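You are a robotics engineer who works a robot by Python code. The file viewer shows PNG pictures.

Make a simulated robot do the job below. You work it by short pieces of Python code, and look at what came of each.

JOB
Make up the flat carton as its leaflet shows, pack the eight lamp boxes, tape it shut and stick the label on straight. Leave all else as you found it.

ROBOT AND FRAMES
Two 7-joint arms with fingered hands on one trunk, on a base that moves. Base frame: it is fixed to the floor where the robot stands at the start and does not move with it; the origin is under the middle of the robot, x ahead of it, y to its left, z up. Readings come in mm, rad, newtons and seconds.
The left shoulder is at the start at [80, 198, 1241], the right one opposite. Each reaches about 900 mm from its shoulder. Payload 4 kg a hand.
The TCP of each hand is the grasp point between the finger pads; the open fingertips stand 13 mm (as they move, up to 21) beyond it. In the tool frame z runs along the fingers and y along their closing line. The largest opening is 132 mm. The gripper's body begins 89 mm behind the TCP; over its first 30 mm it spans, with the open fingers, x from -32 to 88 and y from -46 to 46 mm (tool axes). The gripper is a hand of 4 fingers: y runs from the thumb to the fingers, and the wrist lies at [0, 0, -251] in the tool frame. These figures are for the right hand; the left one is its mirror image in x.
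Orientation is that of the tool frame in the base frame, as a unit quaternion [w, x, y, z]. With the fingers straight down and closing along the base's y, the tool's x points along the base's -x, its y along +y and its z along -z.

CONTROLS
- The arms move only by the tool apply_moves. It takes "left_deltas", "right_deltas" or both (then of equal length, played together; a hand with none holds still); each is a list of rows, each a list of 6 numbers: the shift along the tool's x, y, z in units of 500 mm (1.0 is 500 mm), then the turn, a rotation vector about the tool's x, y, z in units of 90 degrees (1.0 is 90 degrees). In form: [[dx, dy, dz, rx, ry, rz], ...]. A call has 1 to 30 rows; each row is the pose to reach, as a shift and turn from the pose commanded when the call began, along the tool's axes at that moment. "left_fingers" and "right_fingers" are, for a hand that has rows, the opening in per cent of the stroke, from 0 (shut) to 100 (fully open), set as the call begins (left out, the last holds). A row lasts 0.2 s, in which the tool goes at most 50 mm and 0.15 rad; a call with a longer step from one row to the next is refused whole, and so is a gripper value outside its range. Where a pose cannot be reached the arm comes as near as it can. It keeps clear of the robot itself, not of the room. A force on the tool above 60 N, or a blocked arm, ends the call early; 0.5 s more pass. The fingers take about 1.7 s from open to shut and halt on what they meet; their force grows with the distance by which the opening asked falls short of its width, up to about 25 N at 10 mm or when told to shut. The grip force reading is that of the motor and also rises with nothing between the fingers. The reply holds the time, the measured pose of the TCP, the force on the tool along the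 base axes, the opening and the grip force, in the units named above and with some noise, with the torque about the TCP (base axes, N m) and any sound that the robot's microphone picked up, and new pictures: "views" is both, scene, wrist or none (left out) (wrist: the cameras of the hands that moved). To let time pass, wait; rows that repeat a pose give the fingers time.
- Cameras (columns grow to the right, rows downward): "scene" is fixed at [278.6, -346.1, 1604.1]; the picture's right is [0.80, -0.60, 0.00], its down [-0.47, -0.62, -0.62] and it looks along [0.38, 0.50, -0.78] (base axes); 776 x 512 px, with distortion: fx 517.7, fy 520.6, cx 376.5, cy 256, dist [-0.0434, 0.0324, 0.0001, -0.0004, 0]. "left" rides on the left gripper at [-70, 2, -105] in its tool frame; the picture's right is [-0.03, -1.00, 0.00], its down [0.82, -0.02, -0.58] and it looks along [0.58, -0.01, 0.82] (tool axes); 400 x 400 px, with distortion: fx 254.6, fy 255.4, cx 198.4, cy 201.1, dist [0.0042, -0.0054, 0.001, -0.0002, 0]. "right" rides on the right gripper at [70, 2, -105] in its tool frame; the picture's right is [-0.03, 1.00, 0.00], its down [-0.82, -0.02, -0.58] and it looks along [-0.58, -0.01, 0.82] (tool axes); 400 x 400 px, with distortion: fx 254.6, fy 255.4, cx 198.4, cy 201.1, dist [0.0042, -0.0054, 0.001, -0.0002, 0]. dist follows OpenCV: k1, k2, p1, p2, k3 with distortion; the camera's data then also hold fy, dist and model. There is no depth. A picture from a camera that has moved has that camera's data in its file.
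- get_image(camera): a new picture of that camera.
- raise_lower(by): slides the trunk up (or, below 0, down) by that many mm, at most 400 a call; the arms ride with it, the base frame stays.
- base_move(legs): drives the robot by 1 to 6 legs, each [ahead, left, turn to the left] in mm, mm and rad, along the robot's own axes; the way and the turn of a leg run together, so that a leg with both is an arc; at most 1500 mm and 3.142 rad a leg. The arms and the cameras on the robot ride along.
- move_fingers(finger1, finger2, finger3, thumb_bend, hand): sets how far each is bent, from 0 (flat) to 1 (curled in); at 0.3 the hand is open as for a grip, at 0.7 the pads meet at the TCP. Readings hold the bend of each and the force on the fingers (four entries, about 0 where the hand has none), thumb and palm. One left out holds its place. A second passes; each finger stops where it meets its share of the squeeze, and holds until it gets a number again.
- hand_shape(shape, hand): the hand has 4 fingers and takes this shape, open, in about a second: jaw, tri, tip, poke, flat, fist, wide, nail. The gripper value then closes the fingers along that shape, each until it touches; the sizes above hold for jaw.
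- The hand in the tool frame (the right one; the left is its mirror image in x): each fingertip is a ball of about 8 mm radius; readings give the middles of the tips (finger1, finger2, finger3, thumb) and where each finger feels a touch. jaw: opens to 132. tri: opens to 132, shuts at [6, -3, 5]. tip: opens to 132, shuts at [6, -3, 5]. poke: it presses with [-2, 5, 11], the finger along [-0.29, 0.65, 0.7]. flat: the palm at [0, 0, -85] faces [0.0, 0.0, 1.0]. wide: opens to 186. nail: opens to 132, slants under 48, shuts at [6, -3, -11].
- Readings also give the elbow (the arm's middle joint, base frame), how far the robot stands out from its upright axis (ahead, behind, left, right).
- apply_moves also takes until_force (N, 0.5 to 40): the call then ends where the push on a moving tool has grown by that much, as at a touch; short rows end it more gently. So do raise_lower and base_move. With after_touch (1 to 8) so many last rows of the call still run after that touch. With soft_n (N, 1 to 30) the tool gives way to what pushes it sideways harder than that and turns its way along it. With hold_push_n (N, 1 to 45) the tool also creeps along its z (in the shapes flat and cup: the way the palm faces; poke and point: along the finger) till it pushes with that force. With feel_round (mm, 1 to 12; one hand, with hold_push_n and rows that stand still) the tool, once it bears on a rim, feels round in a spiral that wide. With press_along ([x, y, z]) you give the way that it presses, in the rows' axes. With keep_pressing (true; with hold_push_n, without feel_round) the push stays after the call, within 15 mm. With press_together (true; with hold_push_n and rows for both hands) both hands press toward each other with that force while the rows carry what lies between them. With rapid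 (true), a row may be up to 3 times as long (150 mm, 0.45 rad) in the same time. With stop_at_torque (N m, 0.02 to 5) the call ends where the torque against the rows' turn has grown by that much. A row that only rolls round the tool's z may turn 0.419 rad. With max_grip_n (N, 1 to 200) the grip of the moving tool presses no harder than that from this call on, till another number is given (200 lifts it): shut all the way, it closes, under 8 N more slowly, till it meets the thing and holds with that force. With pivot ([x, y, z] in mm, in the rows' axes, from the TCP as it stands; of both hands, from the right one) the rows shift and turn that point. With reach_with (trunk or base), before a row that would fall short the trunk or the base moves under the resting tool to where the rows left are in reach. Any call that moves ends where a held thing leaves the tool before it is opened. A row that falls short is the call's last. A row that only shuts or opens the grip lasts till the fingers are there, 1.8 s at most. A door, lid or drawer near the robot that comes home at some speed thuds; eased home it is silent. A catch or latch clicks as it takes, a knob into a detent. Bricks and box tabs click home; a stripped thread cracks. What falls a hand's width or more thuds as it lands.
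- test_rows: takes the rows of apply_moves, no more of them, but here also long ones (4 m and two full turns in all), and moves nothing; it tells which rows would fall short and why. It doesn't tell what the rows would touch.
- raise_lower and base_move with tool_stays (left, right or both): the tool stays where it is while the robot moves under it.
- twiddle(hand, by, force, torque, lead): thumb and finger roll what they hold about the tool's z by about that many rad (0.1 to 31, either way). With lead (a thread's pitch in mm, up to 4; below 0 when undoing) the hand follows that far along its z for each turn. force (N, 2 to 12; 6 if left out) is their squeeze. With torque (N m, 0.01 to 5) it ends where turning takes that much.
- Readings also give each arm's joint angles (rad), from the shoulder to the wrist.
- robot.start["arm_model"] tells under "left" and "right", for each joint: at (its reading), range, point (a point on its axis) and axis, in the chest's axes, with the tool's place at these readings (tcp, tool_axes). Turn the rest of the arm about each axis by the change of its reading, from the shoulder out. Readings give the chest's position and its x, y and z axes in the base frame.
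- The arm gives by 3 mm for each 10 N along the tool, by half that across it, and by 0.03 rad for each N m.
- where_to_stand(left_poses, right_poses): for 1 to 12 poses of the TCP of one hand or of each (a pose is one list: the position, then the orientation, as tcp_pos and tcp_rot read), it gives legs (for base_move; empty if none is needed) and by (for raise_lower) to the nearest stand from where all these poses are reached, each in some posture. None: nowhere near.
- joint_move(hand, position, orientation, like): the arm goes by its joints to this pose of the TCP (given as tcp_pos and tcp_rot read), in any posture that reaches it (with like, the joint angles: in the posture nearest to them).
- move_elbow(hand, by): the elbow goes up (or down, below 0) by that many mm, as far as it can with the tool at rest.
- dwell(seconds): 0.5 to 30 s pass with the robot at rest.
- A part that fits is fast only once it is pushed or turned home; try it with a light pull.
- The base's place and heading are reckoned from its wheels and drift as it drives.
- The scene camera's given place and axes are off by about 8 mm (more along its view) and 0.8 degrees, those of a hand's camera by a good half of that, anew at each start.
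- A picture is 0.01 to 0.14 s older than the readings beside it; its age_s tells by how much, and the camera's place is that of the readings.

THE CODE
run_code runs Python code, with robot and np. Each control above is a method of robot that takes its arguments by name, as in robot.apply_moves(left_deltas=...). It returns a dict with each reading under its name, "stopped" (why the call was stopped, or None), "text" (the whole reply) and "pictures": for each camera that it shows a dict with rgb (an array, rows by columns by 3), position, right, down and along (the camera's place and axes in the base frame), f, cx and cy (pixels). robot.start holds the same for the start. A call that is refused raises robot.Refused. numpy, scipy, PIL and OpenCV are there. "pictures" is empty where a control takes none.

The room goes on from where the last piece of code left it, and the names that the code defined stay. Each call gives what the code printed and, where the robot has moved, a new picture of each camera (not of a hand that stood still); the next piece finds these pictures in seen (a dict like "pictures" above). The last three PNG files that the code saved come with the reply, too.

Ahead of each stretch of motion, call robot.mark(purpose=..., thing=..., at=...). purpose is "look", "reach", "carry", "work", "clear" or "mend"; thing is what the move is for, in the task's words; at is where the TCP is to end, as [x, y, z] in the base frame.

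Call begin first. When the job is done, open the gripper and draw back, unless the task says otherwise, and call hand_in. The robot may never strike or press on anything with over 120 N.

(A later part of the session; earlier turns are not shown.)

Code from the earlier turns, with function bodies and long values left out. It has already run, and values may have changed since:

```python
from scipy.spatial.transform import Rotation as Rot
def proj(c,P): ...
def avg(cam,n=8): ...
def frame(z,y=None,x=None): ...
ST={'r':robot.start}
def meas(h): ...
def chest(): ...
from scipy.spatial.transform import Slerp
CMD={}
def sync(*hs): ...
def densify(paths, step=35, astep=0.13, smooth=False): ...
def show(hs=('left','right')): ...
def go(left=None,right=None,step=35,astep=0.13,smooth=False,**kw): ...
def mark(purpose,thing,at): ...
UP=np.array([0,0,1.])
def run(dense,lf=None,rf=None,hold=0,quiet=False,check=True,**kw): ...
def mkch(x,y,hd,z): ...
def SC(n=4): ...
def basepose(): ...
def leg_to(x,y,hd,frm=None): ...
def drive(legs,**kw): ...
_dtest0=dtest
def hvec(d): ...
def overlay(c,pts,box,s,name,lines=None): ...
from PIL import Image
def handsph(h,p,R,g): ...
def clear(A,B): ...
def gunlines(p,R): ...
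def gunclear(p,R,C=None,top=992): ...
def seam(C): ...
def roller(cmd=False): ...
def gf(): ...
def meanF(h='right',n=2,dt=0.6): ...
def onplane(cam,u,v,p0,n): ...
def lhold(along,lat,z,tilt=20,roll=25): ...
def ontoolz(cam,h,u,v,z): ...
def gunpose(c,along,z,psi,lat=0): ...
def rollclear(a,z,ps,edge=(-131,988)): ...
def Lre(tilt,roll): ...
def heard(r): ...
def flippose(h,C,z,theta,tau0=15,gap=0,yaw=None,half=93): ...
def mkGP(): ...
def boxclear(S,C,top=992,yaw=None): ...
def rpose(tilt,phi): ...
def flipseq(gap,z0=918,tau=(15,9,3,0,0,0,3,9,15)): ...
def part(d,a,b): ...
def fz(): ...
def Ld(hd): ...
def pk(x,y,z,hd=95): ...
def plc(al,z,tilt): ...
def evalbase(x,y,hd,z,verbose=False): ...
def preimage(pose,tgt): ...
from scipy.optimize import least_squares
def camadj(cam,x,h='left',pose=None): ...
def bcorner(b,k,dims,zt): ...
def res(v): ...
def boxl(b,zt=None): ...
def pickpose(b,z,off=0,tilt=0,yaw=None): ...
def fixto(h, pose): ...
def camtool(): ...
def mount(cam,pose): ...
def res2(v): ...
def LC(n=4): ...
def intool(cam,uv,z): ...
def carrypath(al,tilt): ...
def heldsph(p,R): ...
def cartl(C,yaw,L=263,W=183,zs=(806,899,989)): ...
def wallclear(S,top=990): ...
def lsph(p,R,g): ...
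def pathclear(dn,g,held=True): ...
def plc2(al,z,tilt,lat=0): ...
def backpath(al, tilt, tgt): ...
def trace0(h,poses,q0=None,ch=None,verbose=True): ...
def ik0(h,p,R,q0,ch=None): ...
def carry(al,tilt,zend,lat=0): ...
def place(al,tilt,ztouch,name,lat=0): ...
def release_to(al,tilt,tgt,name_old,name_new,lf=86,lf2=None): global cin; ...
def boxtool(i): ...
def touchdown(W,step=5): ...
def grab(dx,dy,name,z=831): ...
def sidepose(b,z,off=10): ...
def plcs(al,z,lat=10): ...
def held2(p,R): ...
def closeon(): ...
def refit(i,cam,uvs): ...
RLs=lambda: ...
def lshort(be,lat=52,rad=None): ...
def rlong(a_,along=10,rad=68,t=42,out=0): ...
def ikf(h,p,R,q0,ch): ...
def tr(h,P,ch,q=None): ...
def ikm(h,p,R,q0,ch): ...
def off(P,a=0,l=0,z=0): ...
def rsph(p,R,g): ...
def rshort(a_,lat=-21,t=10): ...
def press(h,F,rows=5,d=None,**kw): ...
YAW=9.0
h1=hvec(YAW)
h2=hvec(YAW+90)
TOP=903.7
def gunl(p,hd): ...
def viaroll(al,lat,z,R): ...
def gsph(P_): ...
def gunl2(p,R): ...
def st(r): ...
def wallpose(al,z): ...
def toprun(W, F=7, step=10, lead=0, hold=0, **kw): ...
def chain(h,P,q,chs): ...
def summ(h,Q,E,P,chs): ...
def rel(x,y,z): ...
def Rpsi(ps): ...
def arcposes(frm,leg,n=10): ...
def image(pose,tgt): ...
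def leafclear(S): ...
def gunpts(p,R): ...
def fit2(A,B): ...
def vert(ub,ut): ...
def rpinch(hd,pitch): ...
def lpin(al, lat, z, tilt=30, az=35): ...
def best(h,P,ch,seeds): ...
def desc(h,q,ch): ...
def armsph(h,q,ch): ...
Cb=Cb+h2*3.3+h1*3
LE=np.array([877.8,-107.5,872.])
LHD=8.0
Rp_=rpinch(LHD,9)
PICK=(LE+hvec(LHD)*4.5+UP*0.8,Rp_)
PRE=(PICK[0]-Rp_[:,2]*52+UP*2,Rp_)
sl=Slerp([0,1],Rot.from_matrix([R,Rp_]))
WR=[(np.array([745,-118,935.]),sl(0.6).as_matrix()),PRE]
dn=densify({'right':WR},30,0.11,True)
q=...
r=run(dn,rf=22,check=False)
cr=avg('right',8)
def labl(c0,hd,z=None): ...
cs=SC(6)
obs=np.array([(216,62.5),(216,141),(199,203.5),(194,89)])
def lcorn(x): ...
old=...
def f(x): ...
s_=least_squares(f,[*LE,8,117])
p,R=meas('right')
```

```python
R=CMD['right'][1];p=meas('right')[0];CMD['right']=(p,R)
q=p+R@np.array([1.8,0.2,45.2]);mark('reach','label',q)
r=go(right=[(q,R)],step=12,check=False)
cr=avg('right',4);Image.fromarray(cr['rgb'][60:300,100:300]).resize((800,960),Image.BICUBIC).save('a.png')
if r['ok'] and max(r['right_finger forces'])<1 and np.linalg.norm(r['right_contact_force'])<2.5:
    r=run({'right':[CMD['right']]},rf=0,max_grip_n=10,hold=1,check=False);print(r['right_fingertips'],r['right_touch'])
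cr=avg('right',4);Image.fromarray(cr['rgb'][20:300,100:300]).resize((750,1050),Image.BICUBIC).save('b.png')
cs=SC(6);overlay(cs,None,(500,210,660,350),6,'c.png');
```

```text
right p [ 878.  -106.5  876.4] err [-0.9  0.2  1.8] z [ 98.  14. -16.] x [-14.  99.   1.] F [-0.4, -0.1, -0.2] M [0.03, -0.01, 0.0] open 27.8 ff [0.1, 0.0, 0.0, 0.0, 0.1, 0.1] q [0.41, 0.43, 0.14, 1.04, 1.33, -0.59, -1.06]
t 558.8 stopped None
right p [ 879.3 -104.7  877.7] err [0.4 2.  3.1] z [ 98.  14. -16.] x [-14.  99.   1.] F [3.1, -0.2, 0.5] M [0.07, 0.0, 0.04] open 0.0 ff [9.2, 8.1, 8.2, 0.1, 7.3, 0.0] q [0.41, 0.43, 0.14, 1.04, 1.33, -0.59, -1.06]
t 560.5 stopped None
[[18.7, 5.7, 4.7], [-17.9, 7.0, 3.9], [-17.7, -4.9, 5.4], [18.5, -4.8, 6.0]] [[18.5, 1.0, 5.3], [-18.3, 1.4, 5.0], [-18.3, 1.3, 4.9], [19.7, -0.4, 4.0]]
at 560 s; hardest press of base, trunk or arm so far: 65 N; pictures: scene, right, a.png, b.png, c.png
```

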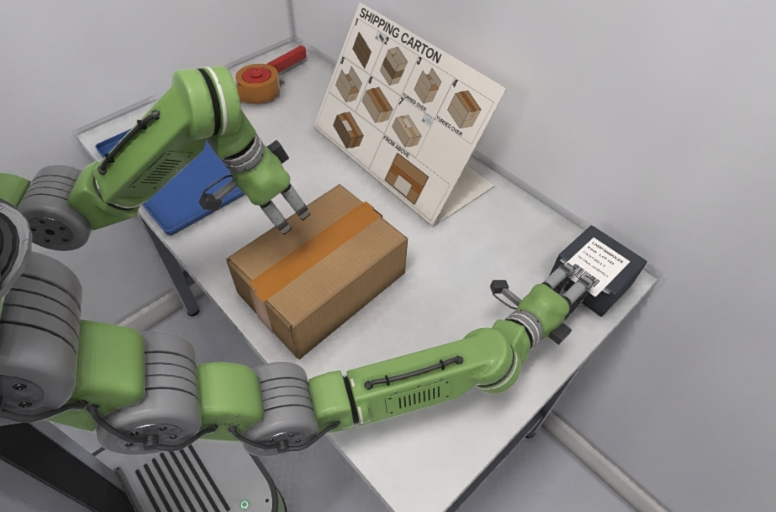

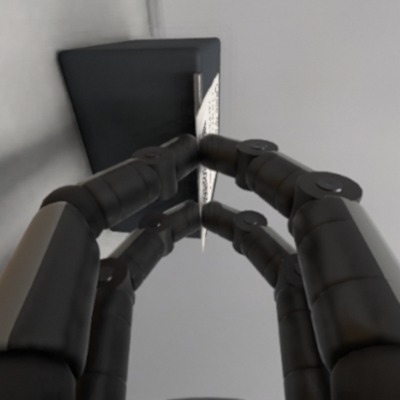

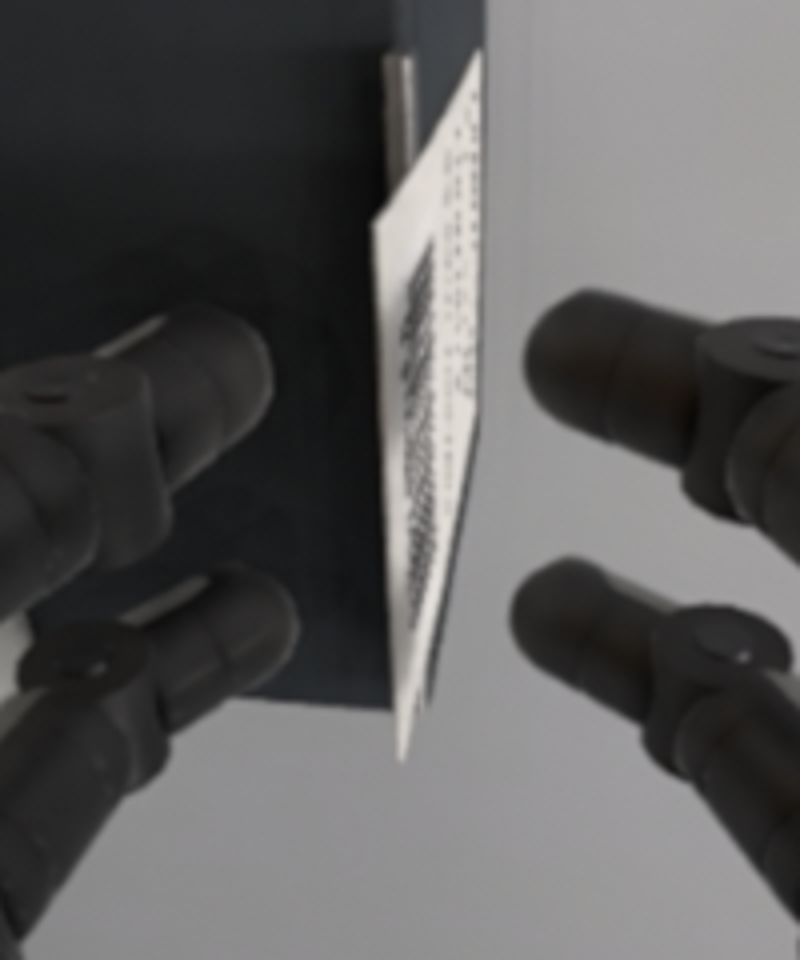

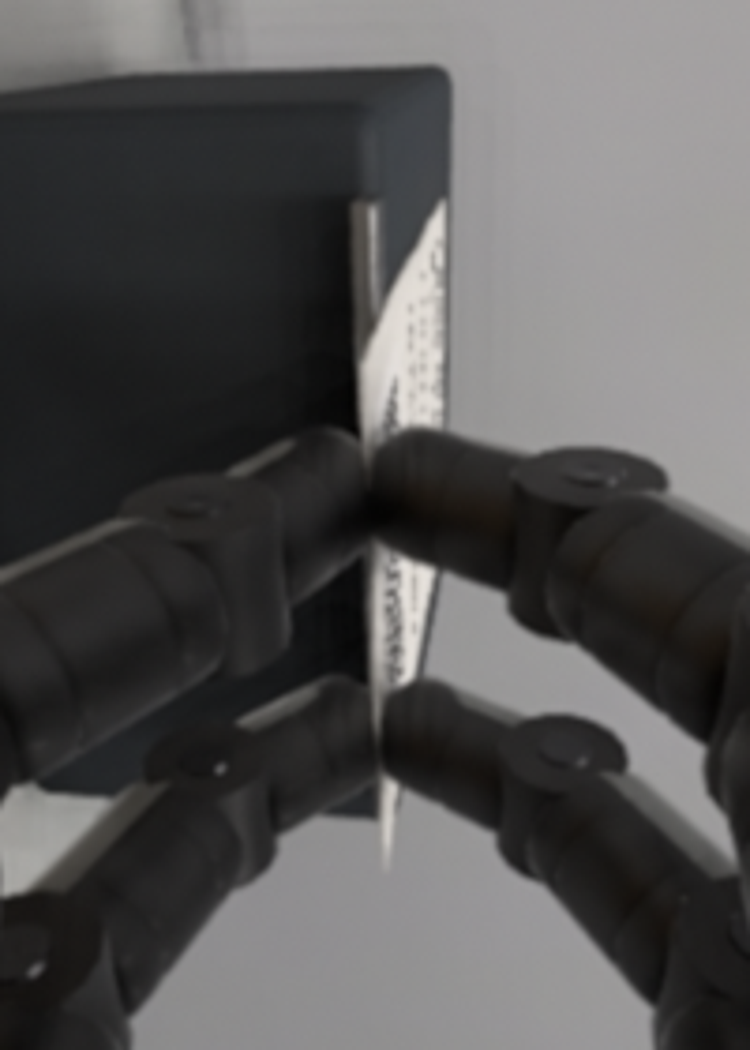

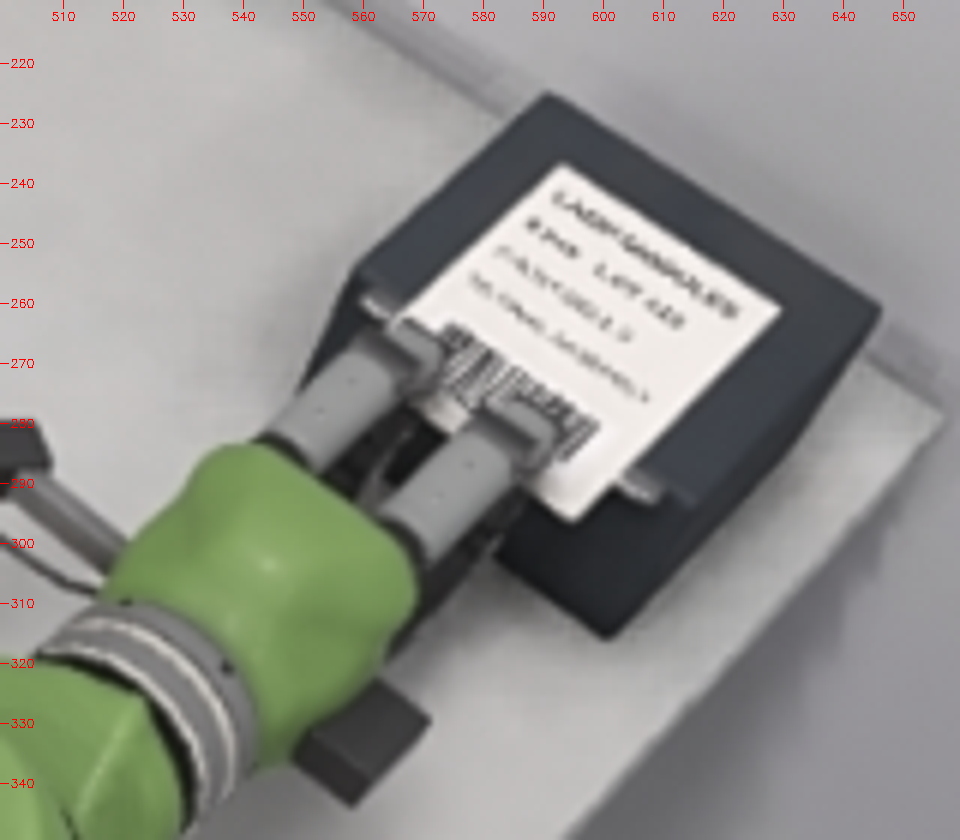

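```python
p,R=CMD['right'];mark('work','pull the label off the dispenser',p-hvec(LHD)*35+UP*14)
r=go(right=[(p-hvec(LHD)*35+UP*14,R)],step=6,check=False,until_force=12);print(r['right_touch'])
cr=avg('right',4);Image.fromarray(cr['rgb'][20:300,100:300]).resize((750,1050),Image.BICUBIC).save('b.png')
cs=SC(6);overlay(cs,None,(500,210,660,350),6,'c.png');
```

```text
>> stopped in row 2 (right hand): the force on the tool changed by as much as was asked; the commanded pose now lies on the row's line, as far along as the tool got
STOP: stopped in row 2 (right hand): the force on the tool changed by as much as was asked; the commanded pose now lies on the row's line, as far along as the tool got
right p [ 874.9 -105.9  878.6] err [0. 0. 0.] z [ 98.  14. -16.] x [-14.  99.   0.] F [-0.7, 0.9, 0.6] M [-0.01, 0.01, 0.02] open 0.0 ff [8.8, 8.8, 8.4, 0.1, 8.1, 0.0] q [0.42, 0.41, 0.15, 1.05, 1.31, -0.59, -1.03]
t 561.5 stopped stopped in row 2 (right hand): the force on the tool changed by as much as was asked; the commanded pose now lies on the row's line, as far along as the tool got
[[18.5, 0.5, 5.4], [-18.2, 1.6, 5.3], [-17.9, 1.0, 3.4], [19.0, -0.1, 4.0]]
at 561 s; hardest press of base, trunk or arm so far: 65 N; pictures: scene, right, b.png, c.png
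```

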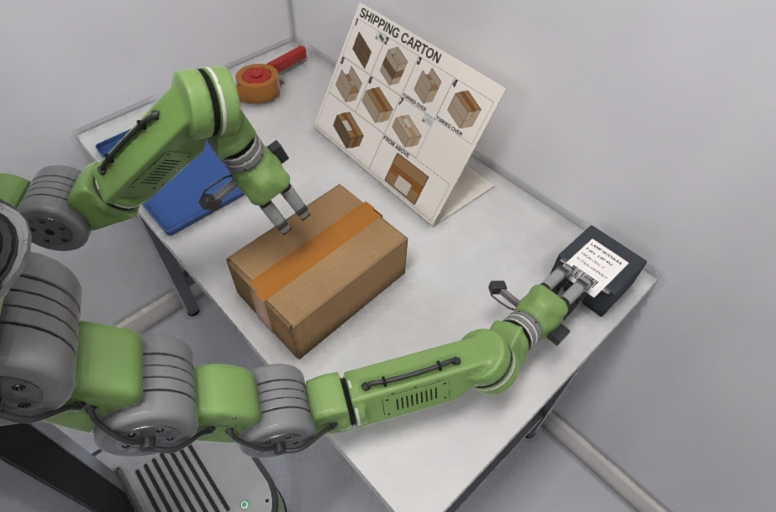

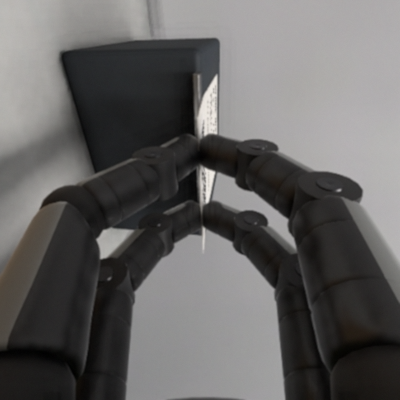

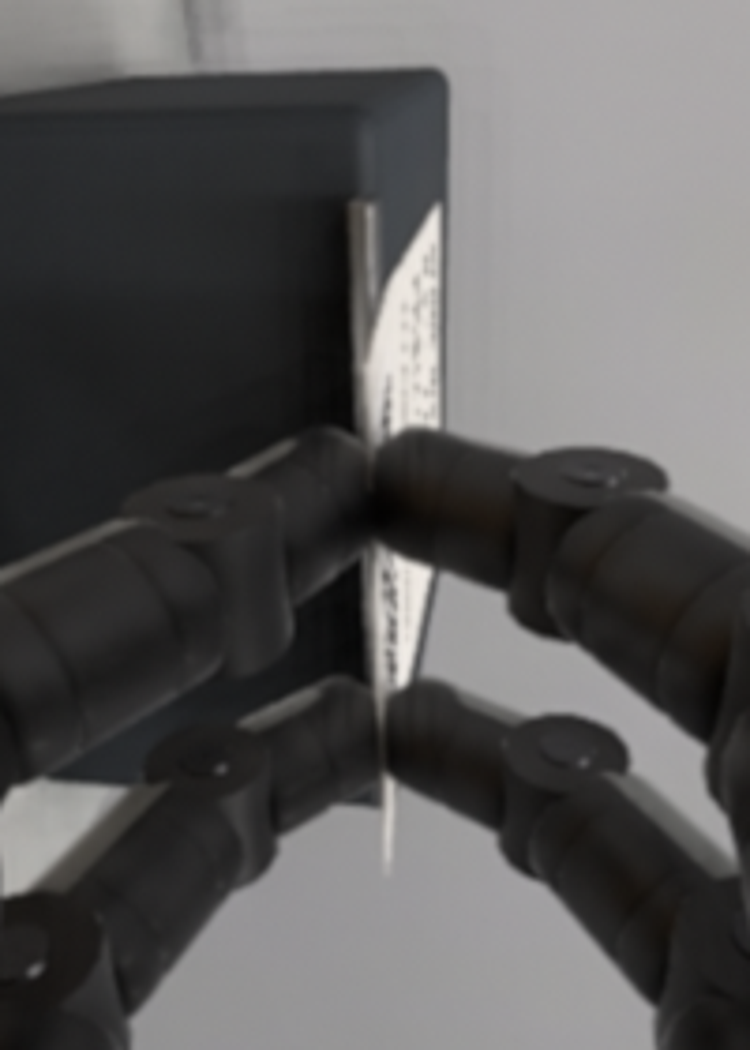

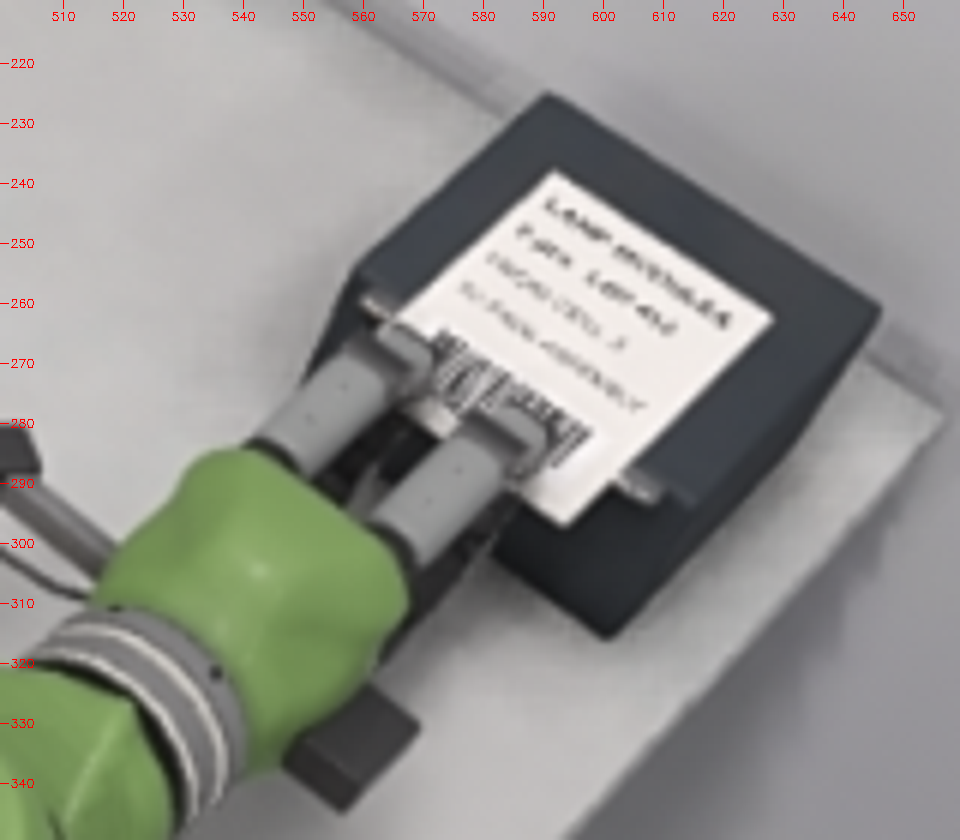

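```python
p=meas('right')[0];R=Rp_;CMD['right']=(p,R)
Pc=(p-hvec(LHD)*105+hvec(LHD+90)*40+UP*105,rpinch(LHD,12))
mark('carry','label to the carton',Cb+h1*-54+h2*-45+UP*945)
r=go(right=[(p-hvec(LHD)*25+UP*22,R),Pc],step=22,smooth=True,check=False) if _dtest0(densify({'right':[Pc]})) else None
print(r['right_touch'],r['right_elbow'])
cr=avg('right',5);overlay(cr,None,(0,0,400,400),2.5,'b.png');
cs=SC(6);overlay(cs,None,(420,170,660,350),4.2,'c.png');
```

```text
right p [762.1 -81.4 979.6] err [-3.3 -0.5 -4. ] z [ 97.  14. -21.] x [-14.  99.   0.] F [-0.4, -0.6, 0.2] M [0.0, -0.03, 0.02] open 0.0 ff [8.6, 8.5, 8.5, 0.0, 8.1, 0.1] q [0.45, -0.08, 0.57, 1.57, 0.93, -1.0, -0.33]
t 563.6 stopped None
[[17.7, 1.0, 5.2], [-17.2, 1.1, 5.4], [-17.8, 0.9, 3.8], [19.9, -0.5, 4.7]] [252.6, -14.1, 921.4]
at 564 s; hardest press of base, trunk or arm so far: 65 N; pictures: scene, right, b.png, c.png
```

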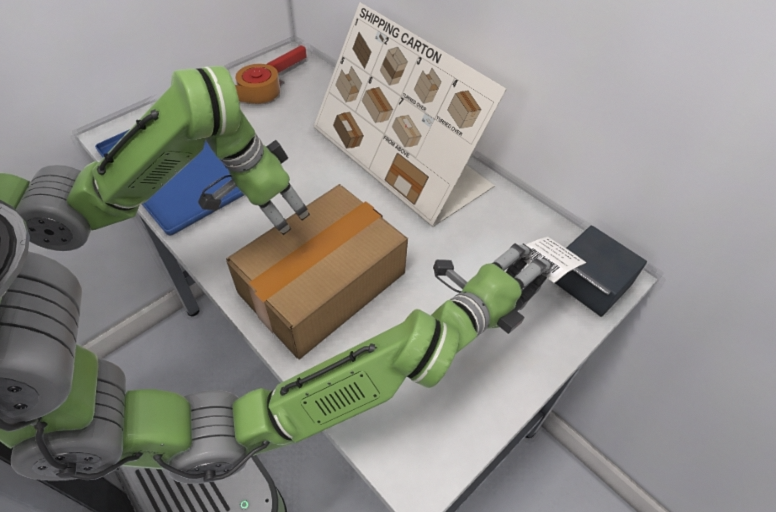

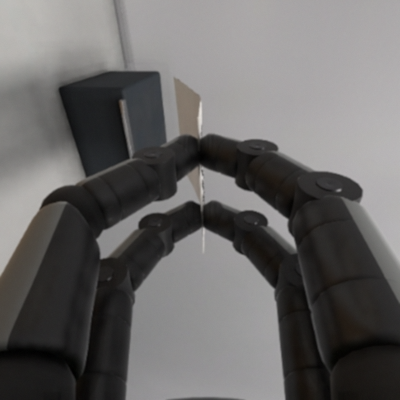

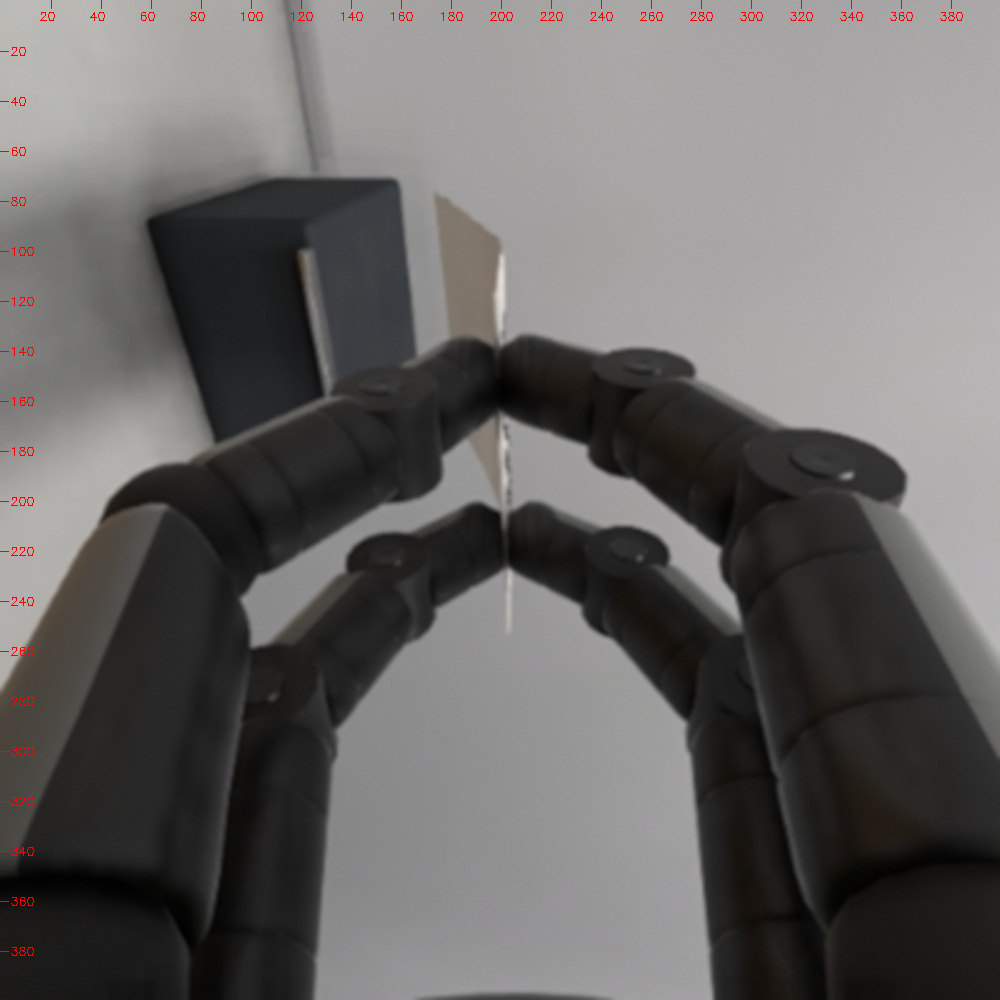

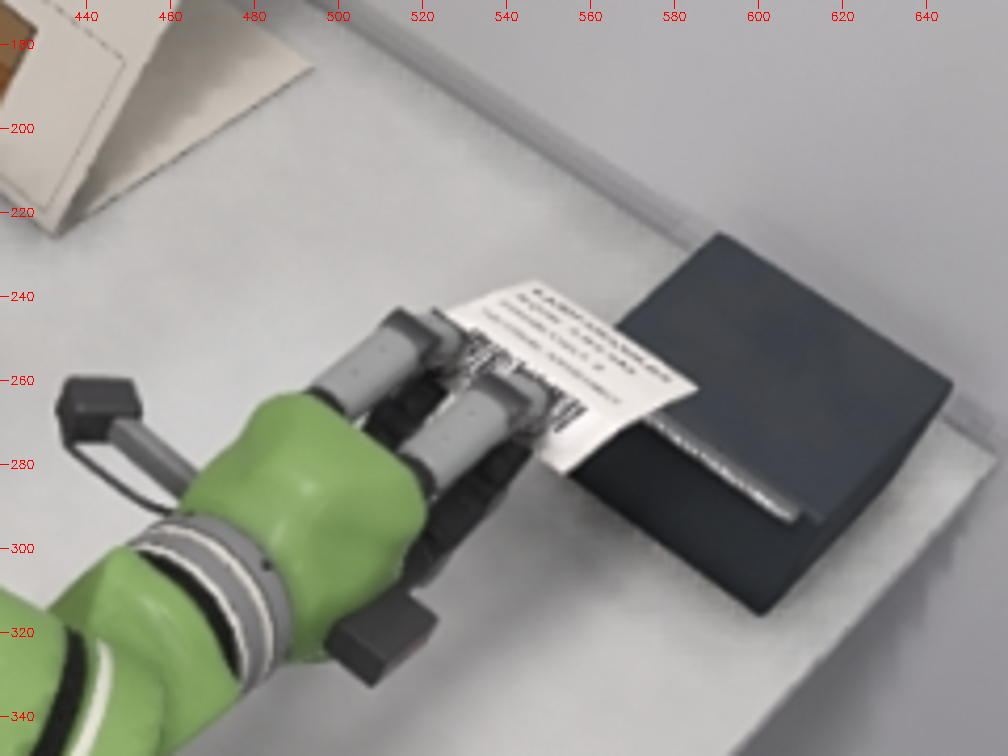

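```python
def lpin(al,lat,z,tilt=30,az=35):
    zz=hvec(YAW-az)*np.sin(np.radians(tilt))-UP*np.cos(np.radians(tilt));R=frame(zz,x=hvec(YAW-az-90))
    return (Cb+h1*al+h2*lat+UP*z-R@np.array([0,8,5.]),R)
def rlay(al,H,pitch,lat=-45):
    R=rpinch(YAW,pitch);return (Cb+h1*al+h2*lat+UP*(TOP+H)-R@np.array([0,0,5.]),R)
print(lpin(0,0,0)[1][:,1])
ch=mkch(-165,150,5,1221)
qR=tr('right',[image(meas('right'),(-165,150,np.radians(5))),rlay(-34,85,17),rlay(-34,46,17),rlay(-34,38,22),rlay(-75,50,22),rlay(-90,90,22,-160)],ch)
qL=tr('left',[meas('left'),lpin(60,30,1010),lpin(40,-45,960),lpin(40,-45,913),lpin(-45,-45,913)],ch)
print(clear(lsph(*lpin(38,-45,913),9),rsph(*rlay(-34,38,22),14)),clear(lsph(*lpin(38,-45,985),9),rsph(*rlay(-34,85,17),9)))
```

```text
[-0.8  0.4 -0.5]
right [ -55. -324.  980.] q [ 44  -8  56 157  94 -99 -33] e 0 m 0.50 elb [ 22. -74. 922.] wr [ 290. -175. 1033.]
right [-39. -45. 990.] q [ -31   -9   56  170    1 -108   54] e 0 m 0.90 elb [ 17.  -4. 921.] wr [ 268.  100. 1064.]
right [-39. -45. 951.] q [-31 -11  49 167  -6 -96  54] e 0 m 0.88 elb [  4. -10. 913.] wr [ 268.  100. 1025.]
right [-39. -45. 944.] q [ -30   -9   53  165    2 -109   55] e 0 m 0.90 elb [ 14.  -6. 918.] wr [ 275.  102. 1038.]
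right [-80. -45. 956.] q [ -33  -21   57  179    3 -117   58] e 0 m 0.79 elb [-16. -17. 913.] wr [ 235.   95. 1050.]
right [ -95. -160.  996.] q [   2  -26   65  190   46 -130   28] e 0 m 0.33 elb [-16. -37. 917.] wr [ 238.  -21. 1090.]
left [-23.  31. 986.] q [ -33   62   85   62   73 -222  -57] e 0 m 1.63 elb [ 157.  288. 1104.] wr [ 431.  219. 1225.]
left [  64.   27. 1018.] q [ -21   93   43   72   78 -192 -281] e 0 m 1.84 elb [ 200.  316. 1120.] wr [ 482.  281. 1236.]
left [ 44. -48. 968.] q [ -34   90   35   72   65 -176 -278] e 0 m 1.91 elb [ 189.  277. 1099.] wr [ 474.  204. 1186.]
left [ 44. -48. 921.] q [ -34   86   29   73   60 -164 -284] e 0 m 1.88 elb [ 183.  279. 1078.] wr [ 474.  204. 1139.]
left [-41. -48. 921.] q [ -41   47   56  107   69 -192 -263] e 0 m 1.54 elb [ 123.  278. 1016.] wr [ 390.  190. 1139.]
(np.float64(-12.9), (np.int64(12), np.int64(0))) (np.float64(0.0), (np.int64(9), np.int64(1)))
at 564 s; hardest press of base, trunk or arm so far: 65 N; pictures: none, as the robot has not moved
```

```python
TIPS=np.array([[x,y,5.] for x in(18,-18) for y in(8.5,-8.5)])
def lpin(al,lat,z,t=25,az=80,phi=-50):
    zz=hvec(YAW-az)*np.sin(np.radians(t))-UP*np.cos(np.radians(t));R=frame(zz,x=hvec(YAW+phi))
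    T=TIPS@R.T;k=T[:,2].argmin()
    return (Cb+h1*al+h2*lat+UP*z-T[k],R)
SRl=rsph(*rlay(-34,42,19),14)
res=[]
for az in (55,70,85):
  for t in (18,25,32):
    for phi in (-25,-45,-65,-85):
        P_=lpin(43,-45,912.5,t,az,phi);q,e=ikf('left',*P_,qL if phi<-60 else np.array([-.3,.8,.4,.6,.7,-1.7,-1.5]),ch);T=np.sort((TIPS@P_[1].T)[:,2])
        w=P_[0]-P_[1][:,2]*251;dist=np.linalg.norm(w-(ch[0]+ch[1]@np.array([80,198,0])))
        res.append((clear(lsph(*P_,9),SRl)[0],az,t,phi,round(q[6],2),round(e),round(dist),round(T[1]-T[0],1)))
for x in sorted(res,reverse=True)[:22]: print(x)
```

```text
(np.float64(28.5), 85, 32, -25, np.float64(-1.27), 23, 681, np.float64(8.1))
(np.float64(25.1), 85, 25, -25, np.float64(-1.22), 28, 690, np.float64(6.4))
(np.float64(23.2), 85, 18, -25, np.float64(-1.17), 35, 701, np.float64(4.6))
(np.float64(21.2), 85, 32, -45, np.float64(-1.59), 20, 677, np.float64(6.3))
(np.float64(18.7), 85, 25, -45, np.float64(-1.55), 25, 686, np.float64(4.9))
(np.float64(17.5), 85, 18, -85, np.float64(-2.24), 34, 699, np.float64(0.0))
(np.float64(17.3), 85, 18, -45, np.float64(-1.51), 32, 697, np.float64(3.5))
(np.float64(16.8), 85, 32, -85, np.float64(-2.38), 21, 678, np.float64(0.0))
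(np.float64(16.6), 85, 25, -85, np.float64(-2.3), 27, 688, np.float64(0.0))
(np.float64(16.5), 55, 18, -65, np.float64(-1.9), 16, 671, np.float64(1.0))
(np.float64(15.1), 70, 32, -25, np.float64(-1.29), 3, 650, np.float64(6.9))
(np.float64(14.0), 70, 18, -25, np.float64(-1.18), 24, 684, np.float64(3.8))
(np.float64(13.7), 70, 25, -25, np.float64(-1.23), 13, 666, np.float64(5.3))
(np.float64(13.6), 70, 18, -85, np.float64(-2.25), 23, 682, np.float64(1.4))
(np.float64(12.0), 70, 18, -45, np.float64(-1.52), 22, 680, np.float64(2.3))
(np.float64(11.4), 70, 25, -85, np.float64(-2.34), 11, 663, np.float64(2.0))
(np.float64(10.9), 70, 32, -45, np.float64(-1.61), 0, 645, np.float64(4.3))
(np.float64(10.9), 70, 25, -45, np.float64(-1.58), 10, 661, np.float64(3.3))
(np.float64(10.7), 70, 32, -85, np.float64(-2.44), 0, 646, np.float64(2.7))
(np.float64(10.6), 55, 18, -85, np.float64(-2.25), 14, 668, np.float64(2.7))
(np.float64(10.5), 85, 25, -65, np.float64(-1.9), 21, 679, np.float64(2.7))
(np.float64(10.0), 55, 25, -65, np.float64(-1.98), 1, 647, np.float64(1.4))
at 564 s; hardest press of base, trunk or arm so far: 65 N; pictures: none, as the robot has not moved
```

```python
def lpin(al,lat,z,t=25,az=85,phi=-28):
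    zz=hvec(YAW-az)*np.sin(np.radians(t))-UP*np.cos(np.radians(t));R=frame(zz,x=hvec(YAW+phi))
    T=TIPS@R.T;k=T[:,2].argmin()
    return (Cb+h1*al+h2*lat+UP*z-T[k],R)
S2=(-122,168,-4);ch=mkch(*S2,1221)
qR=tr('right',[image(meas('right'),(S2[0],S2[1],np.radians(S2[2]))),rlay(-34,85,17),rlay(-34,46,17),rlay(-75,50,22),rlay(-90,90,22,-160)],ch)
qL=tr('left',[meas('left'),lpin(48,-35,975),lpin(44,-45,913),lpin(-48,-45,913)],ch)
b0=basepose();lg=leg_to(*S2);q=np.array(ST['r']['right_joint angles'])
for bp in arcposes(b0,lg,5):
    Pr=image(meas('right'),bp);chh=mkch(bp[0],bp[1],np.degrees(bp[2]),1221);print(np.round(Pr[0]),boxclear(rsph(*Pr,9),Cb,904),boxclear(armsph('right',q,chh),Cb,904),clear(armsph('right',q,chh),lsph(*meas('left'),9))[0])
mark('carry','label to the carton',rlay(-34,46,17)[0])
r=drive([lg],tool_stays='left');show();print(r['right_touch'])
cl=LC(6);overlay(cl,None,(0,0,400,400),2.5,'a.png',cartl(Cb,YAW,266,186,(800,903,904))+[np.array([Cb+h1*a_+h2*l_+UP*TOP for a_ in np.linspace(-133,133,12)]) for l_ in (-24,24)]);
```

```text
right [ -79. -409.  980.] q [ 44  -8  56 157  94 -99 -33] e 0 m 0.50 elb [ 27. -83. 922.] wr [ 277. -224. 1033.]
right [-39. -45. 990.] q [ -46  -13   57  175    1 -110   54] e 0 m 0.97 elb [ 18.  -4. 918.] wr [ 268.  100. 1064.]
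right [-39. -45. 951.] q [-46 -15  50 172  -5 -97  54] e 0 m 0.95 elb [  5.  -9. 910.] wr [ 268.  100. 1025.]
right [-80. -45. 956.] q [ -49  -26   58  183    3 -117   58] e 0 m 0.84 elb [-15. -16. 911.] wr [ 235.   95. 1050.]
right [ -95. -160.  996.] q [ -12  -30   66  193   48 -130   27] e 0 m 0.35 elb [-15. -33. 916.] wr [ 238.  -21. 1090.]
left [-23.  31. 986.] q [ -23   26  117   78   86 -244  -39] e 0 m 1.18 elb [ 176.  297. 1072.] wr [ 431.  219. 1225.]
left [ 60. -47. 986.] q [ -10  104   43   42  111 -209  -89] e 0 m 1.64 elb [ 281.  306. 1154.] wr [ 578.  255. 1214.]
left [ 56. -57. 924.] q [ -12   97   35   47  103 -195  -99] e 0 m 1.63 elb [ 276.  301. 1120.] wr [ 576.  244. 1152.]
left [-36. -57. 924.] q [ -18   42   84   76  120 -224  -68] e 0 m 1.25 elb [ 203.  301. 1052.] wr [ 485.  230. 1152.]
[ 716. -114.  980.] 164 121 221.4
[ 669. -144.  980.] 181 165 255.5
[ 621. -174.  980.] 197 210 291.8
[ 572. -201.  980.] 212 251 329.6
[ 523. -228.  980.] 229 291 368.5
base -124 169 -4.2 [-122.4, 168.7, -0.072] None [690.0, 275.0, 278.0, 421.0]
left p [506.3 214.8 986.1] err [0. 0. 0.] z [ 31.  -2. -95.] x [95. -1. 31.] F [-1.4, 0.3, 0.0] M [-0.01, -0.01, -0.01] open 2.3 ff [0.0, 0.1, 0.1, 0.0, 0.0, 0.1] q [-0.23, 0.26, 1.18, 0.79, 0.87, -2.46, -0.37]
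right p [ 518.6 -228.   980.6] err [0. 0. 0.] z [ 98.  -2. -21.] x [  2. 100.   0.] F [-0.2, -1.0, 0.3] M [-0.01, 0.01, 0.0] open 0.0 ff [9.2, 8.4, 8.3, 0.1, 8.4, 0.1] q [0.45, -0.09, 0.59, 1.57, 0.94, -1.0, -0.33]
t 568.3 stopped None
[[18.2, 1.2, 5.5], [-18.3, 1.0, 4.4], [-17.5, 1.2, 3.3], [19.4, 0.5, 3.8]]
at 568 s; hardest press of base, trunk or arm so far: 65 N; pictures: scene, right, a.png
```

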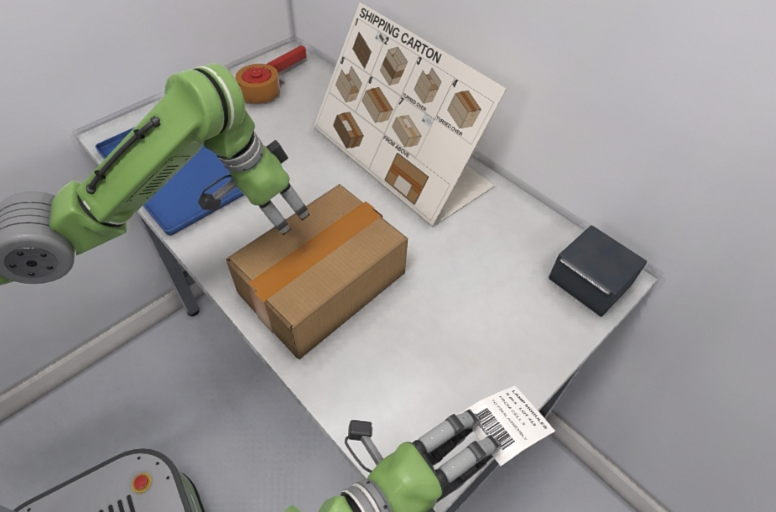

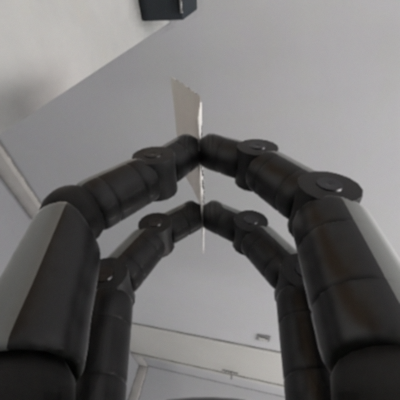

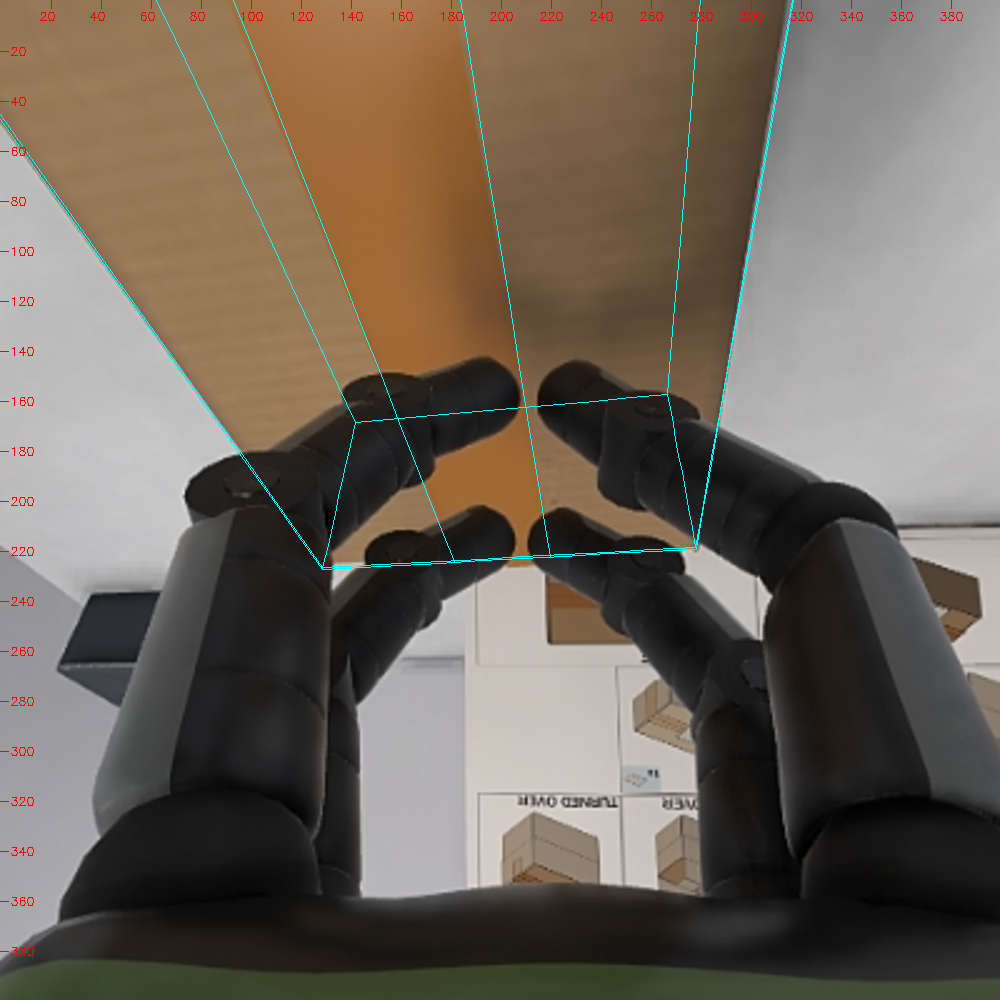

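```python
sync();RH=rlay(-34,78,17);LH=lpin(68,-5,975)
slR=Slerp([0,1],Rot.from_matrix([CMD['right'][1],RH[1]]));slL=Slerp([0,1],Rot.from_matrix([CMD['left'][1],LH[1]]))
WR=[(np.array([512,-20,992.]),slR(0.6).as_matrix()),RH];WL=[(LH[0]+UP*2-h1*5,slL(0.95).as_matrix()),LH]
dn=densify({'left':WL,'right':WR},30,0.11,True)
print([clear(lsph(*a_,9),rsph(*b_,9))[0] for a_,b_ in zip(dn['left'],dn['right'])],[boxclear(rsph(*b_,9),Cb,904) for b_ in dn['right']],_dtest0(dn))
assert min(clear(lsph(*a_,9),rsph(*b_,9))[0] for a_,b_ in zip(dn['left'],dn['right']))>20
mark('carry','label to the carton',rlay(-34,46,17)[0])
r=run(dn,check=False)
TG=Cb+h1*-57.5+h2*-45+UP*TOP
cl=LC(6);overlay(cl,None,(0,0,400,400),2.5,'a.png',cartl(Cb,YAW,266,186,(903,904))+[labl(TG,YAW)]);
cr=avg('right',5);overlay(cr,None,(0,0,400,400),2.5,'b.png',cartl(Cb,YAW,266,186,(903,904))+[labl(TG,YAW)]);
cs=SC(6);overlay(cs,None,(230,160,430,360),5,'c.png');
```

```text
[np.float64(278.1), np.float64(256.9), np.float64(238.8), np.float64(223.8), np.float64(211.2), np.float64(195.4), np.float64(173.3), np.float64(149.8), np.float64(126.2), np.float64(104.6), np.float64(85.8), np.float64(71.5), np.float64(64.0)] [207, 185, 165, 146, 129, 115, 104, 82, 64, 51, 47, 45, 43] True
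left p [620.1 183.7 984.9] err [ 1.4 -0.8 -1.6] z [ 10. -41. -90.] x [ 95. -24.  21.] F [-0.3, -0.8, -0.5] M [-0.03, -0.03, 0.02] open 2.3 ff [0.1, 0.1, 0.0, 0.0, 0.1, 0.1] q [-0.04, 1.13, 0.36, 0.34, 1.09, -2.04, -0.98]
right p [504.8 137.4 982.2] err [-0.8 -0.6 -1. ] z [ 95.  15. -29.] x [-16.  99.  -0.] F [-0.5, -0.5, 1.0] M [-0.02, -0.02, 0.0] open 0.0 ff [9.2, 8.4, 8.1, 0.0, 8.7, 0.0] q [-0.46, -0.23, 0.72, 1.64, -0.01, -1.03, 0.53]
t 572.0 stopped None
at 572 s; hardest press of base, trunk or arm so far: 65 N; pictures: scene, right, left, a.png, b.png, c.png
```

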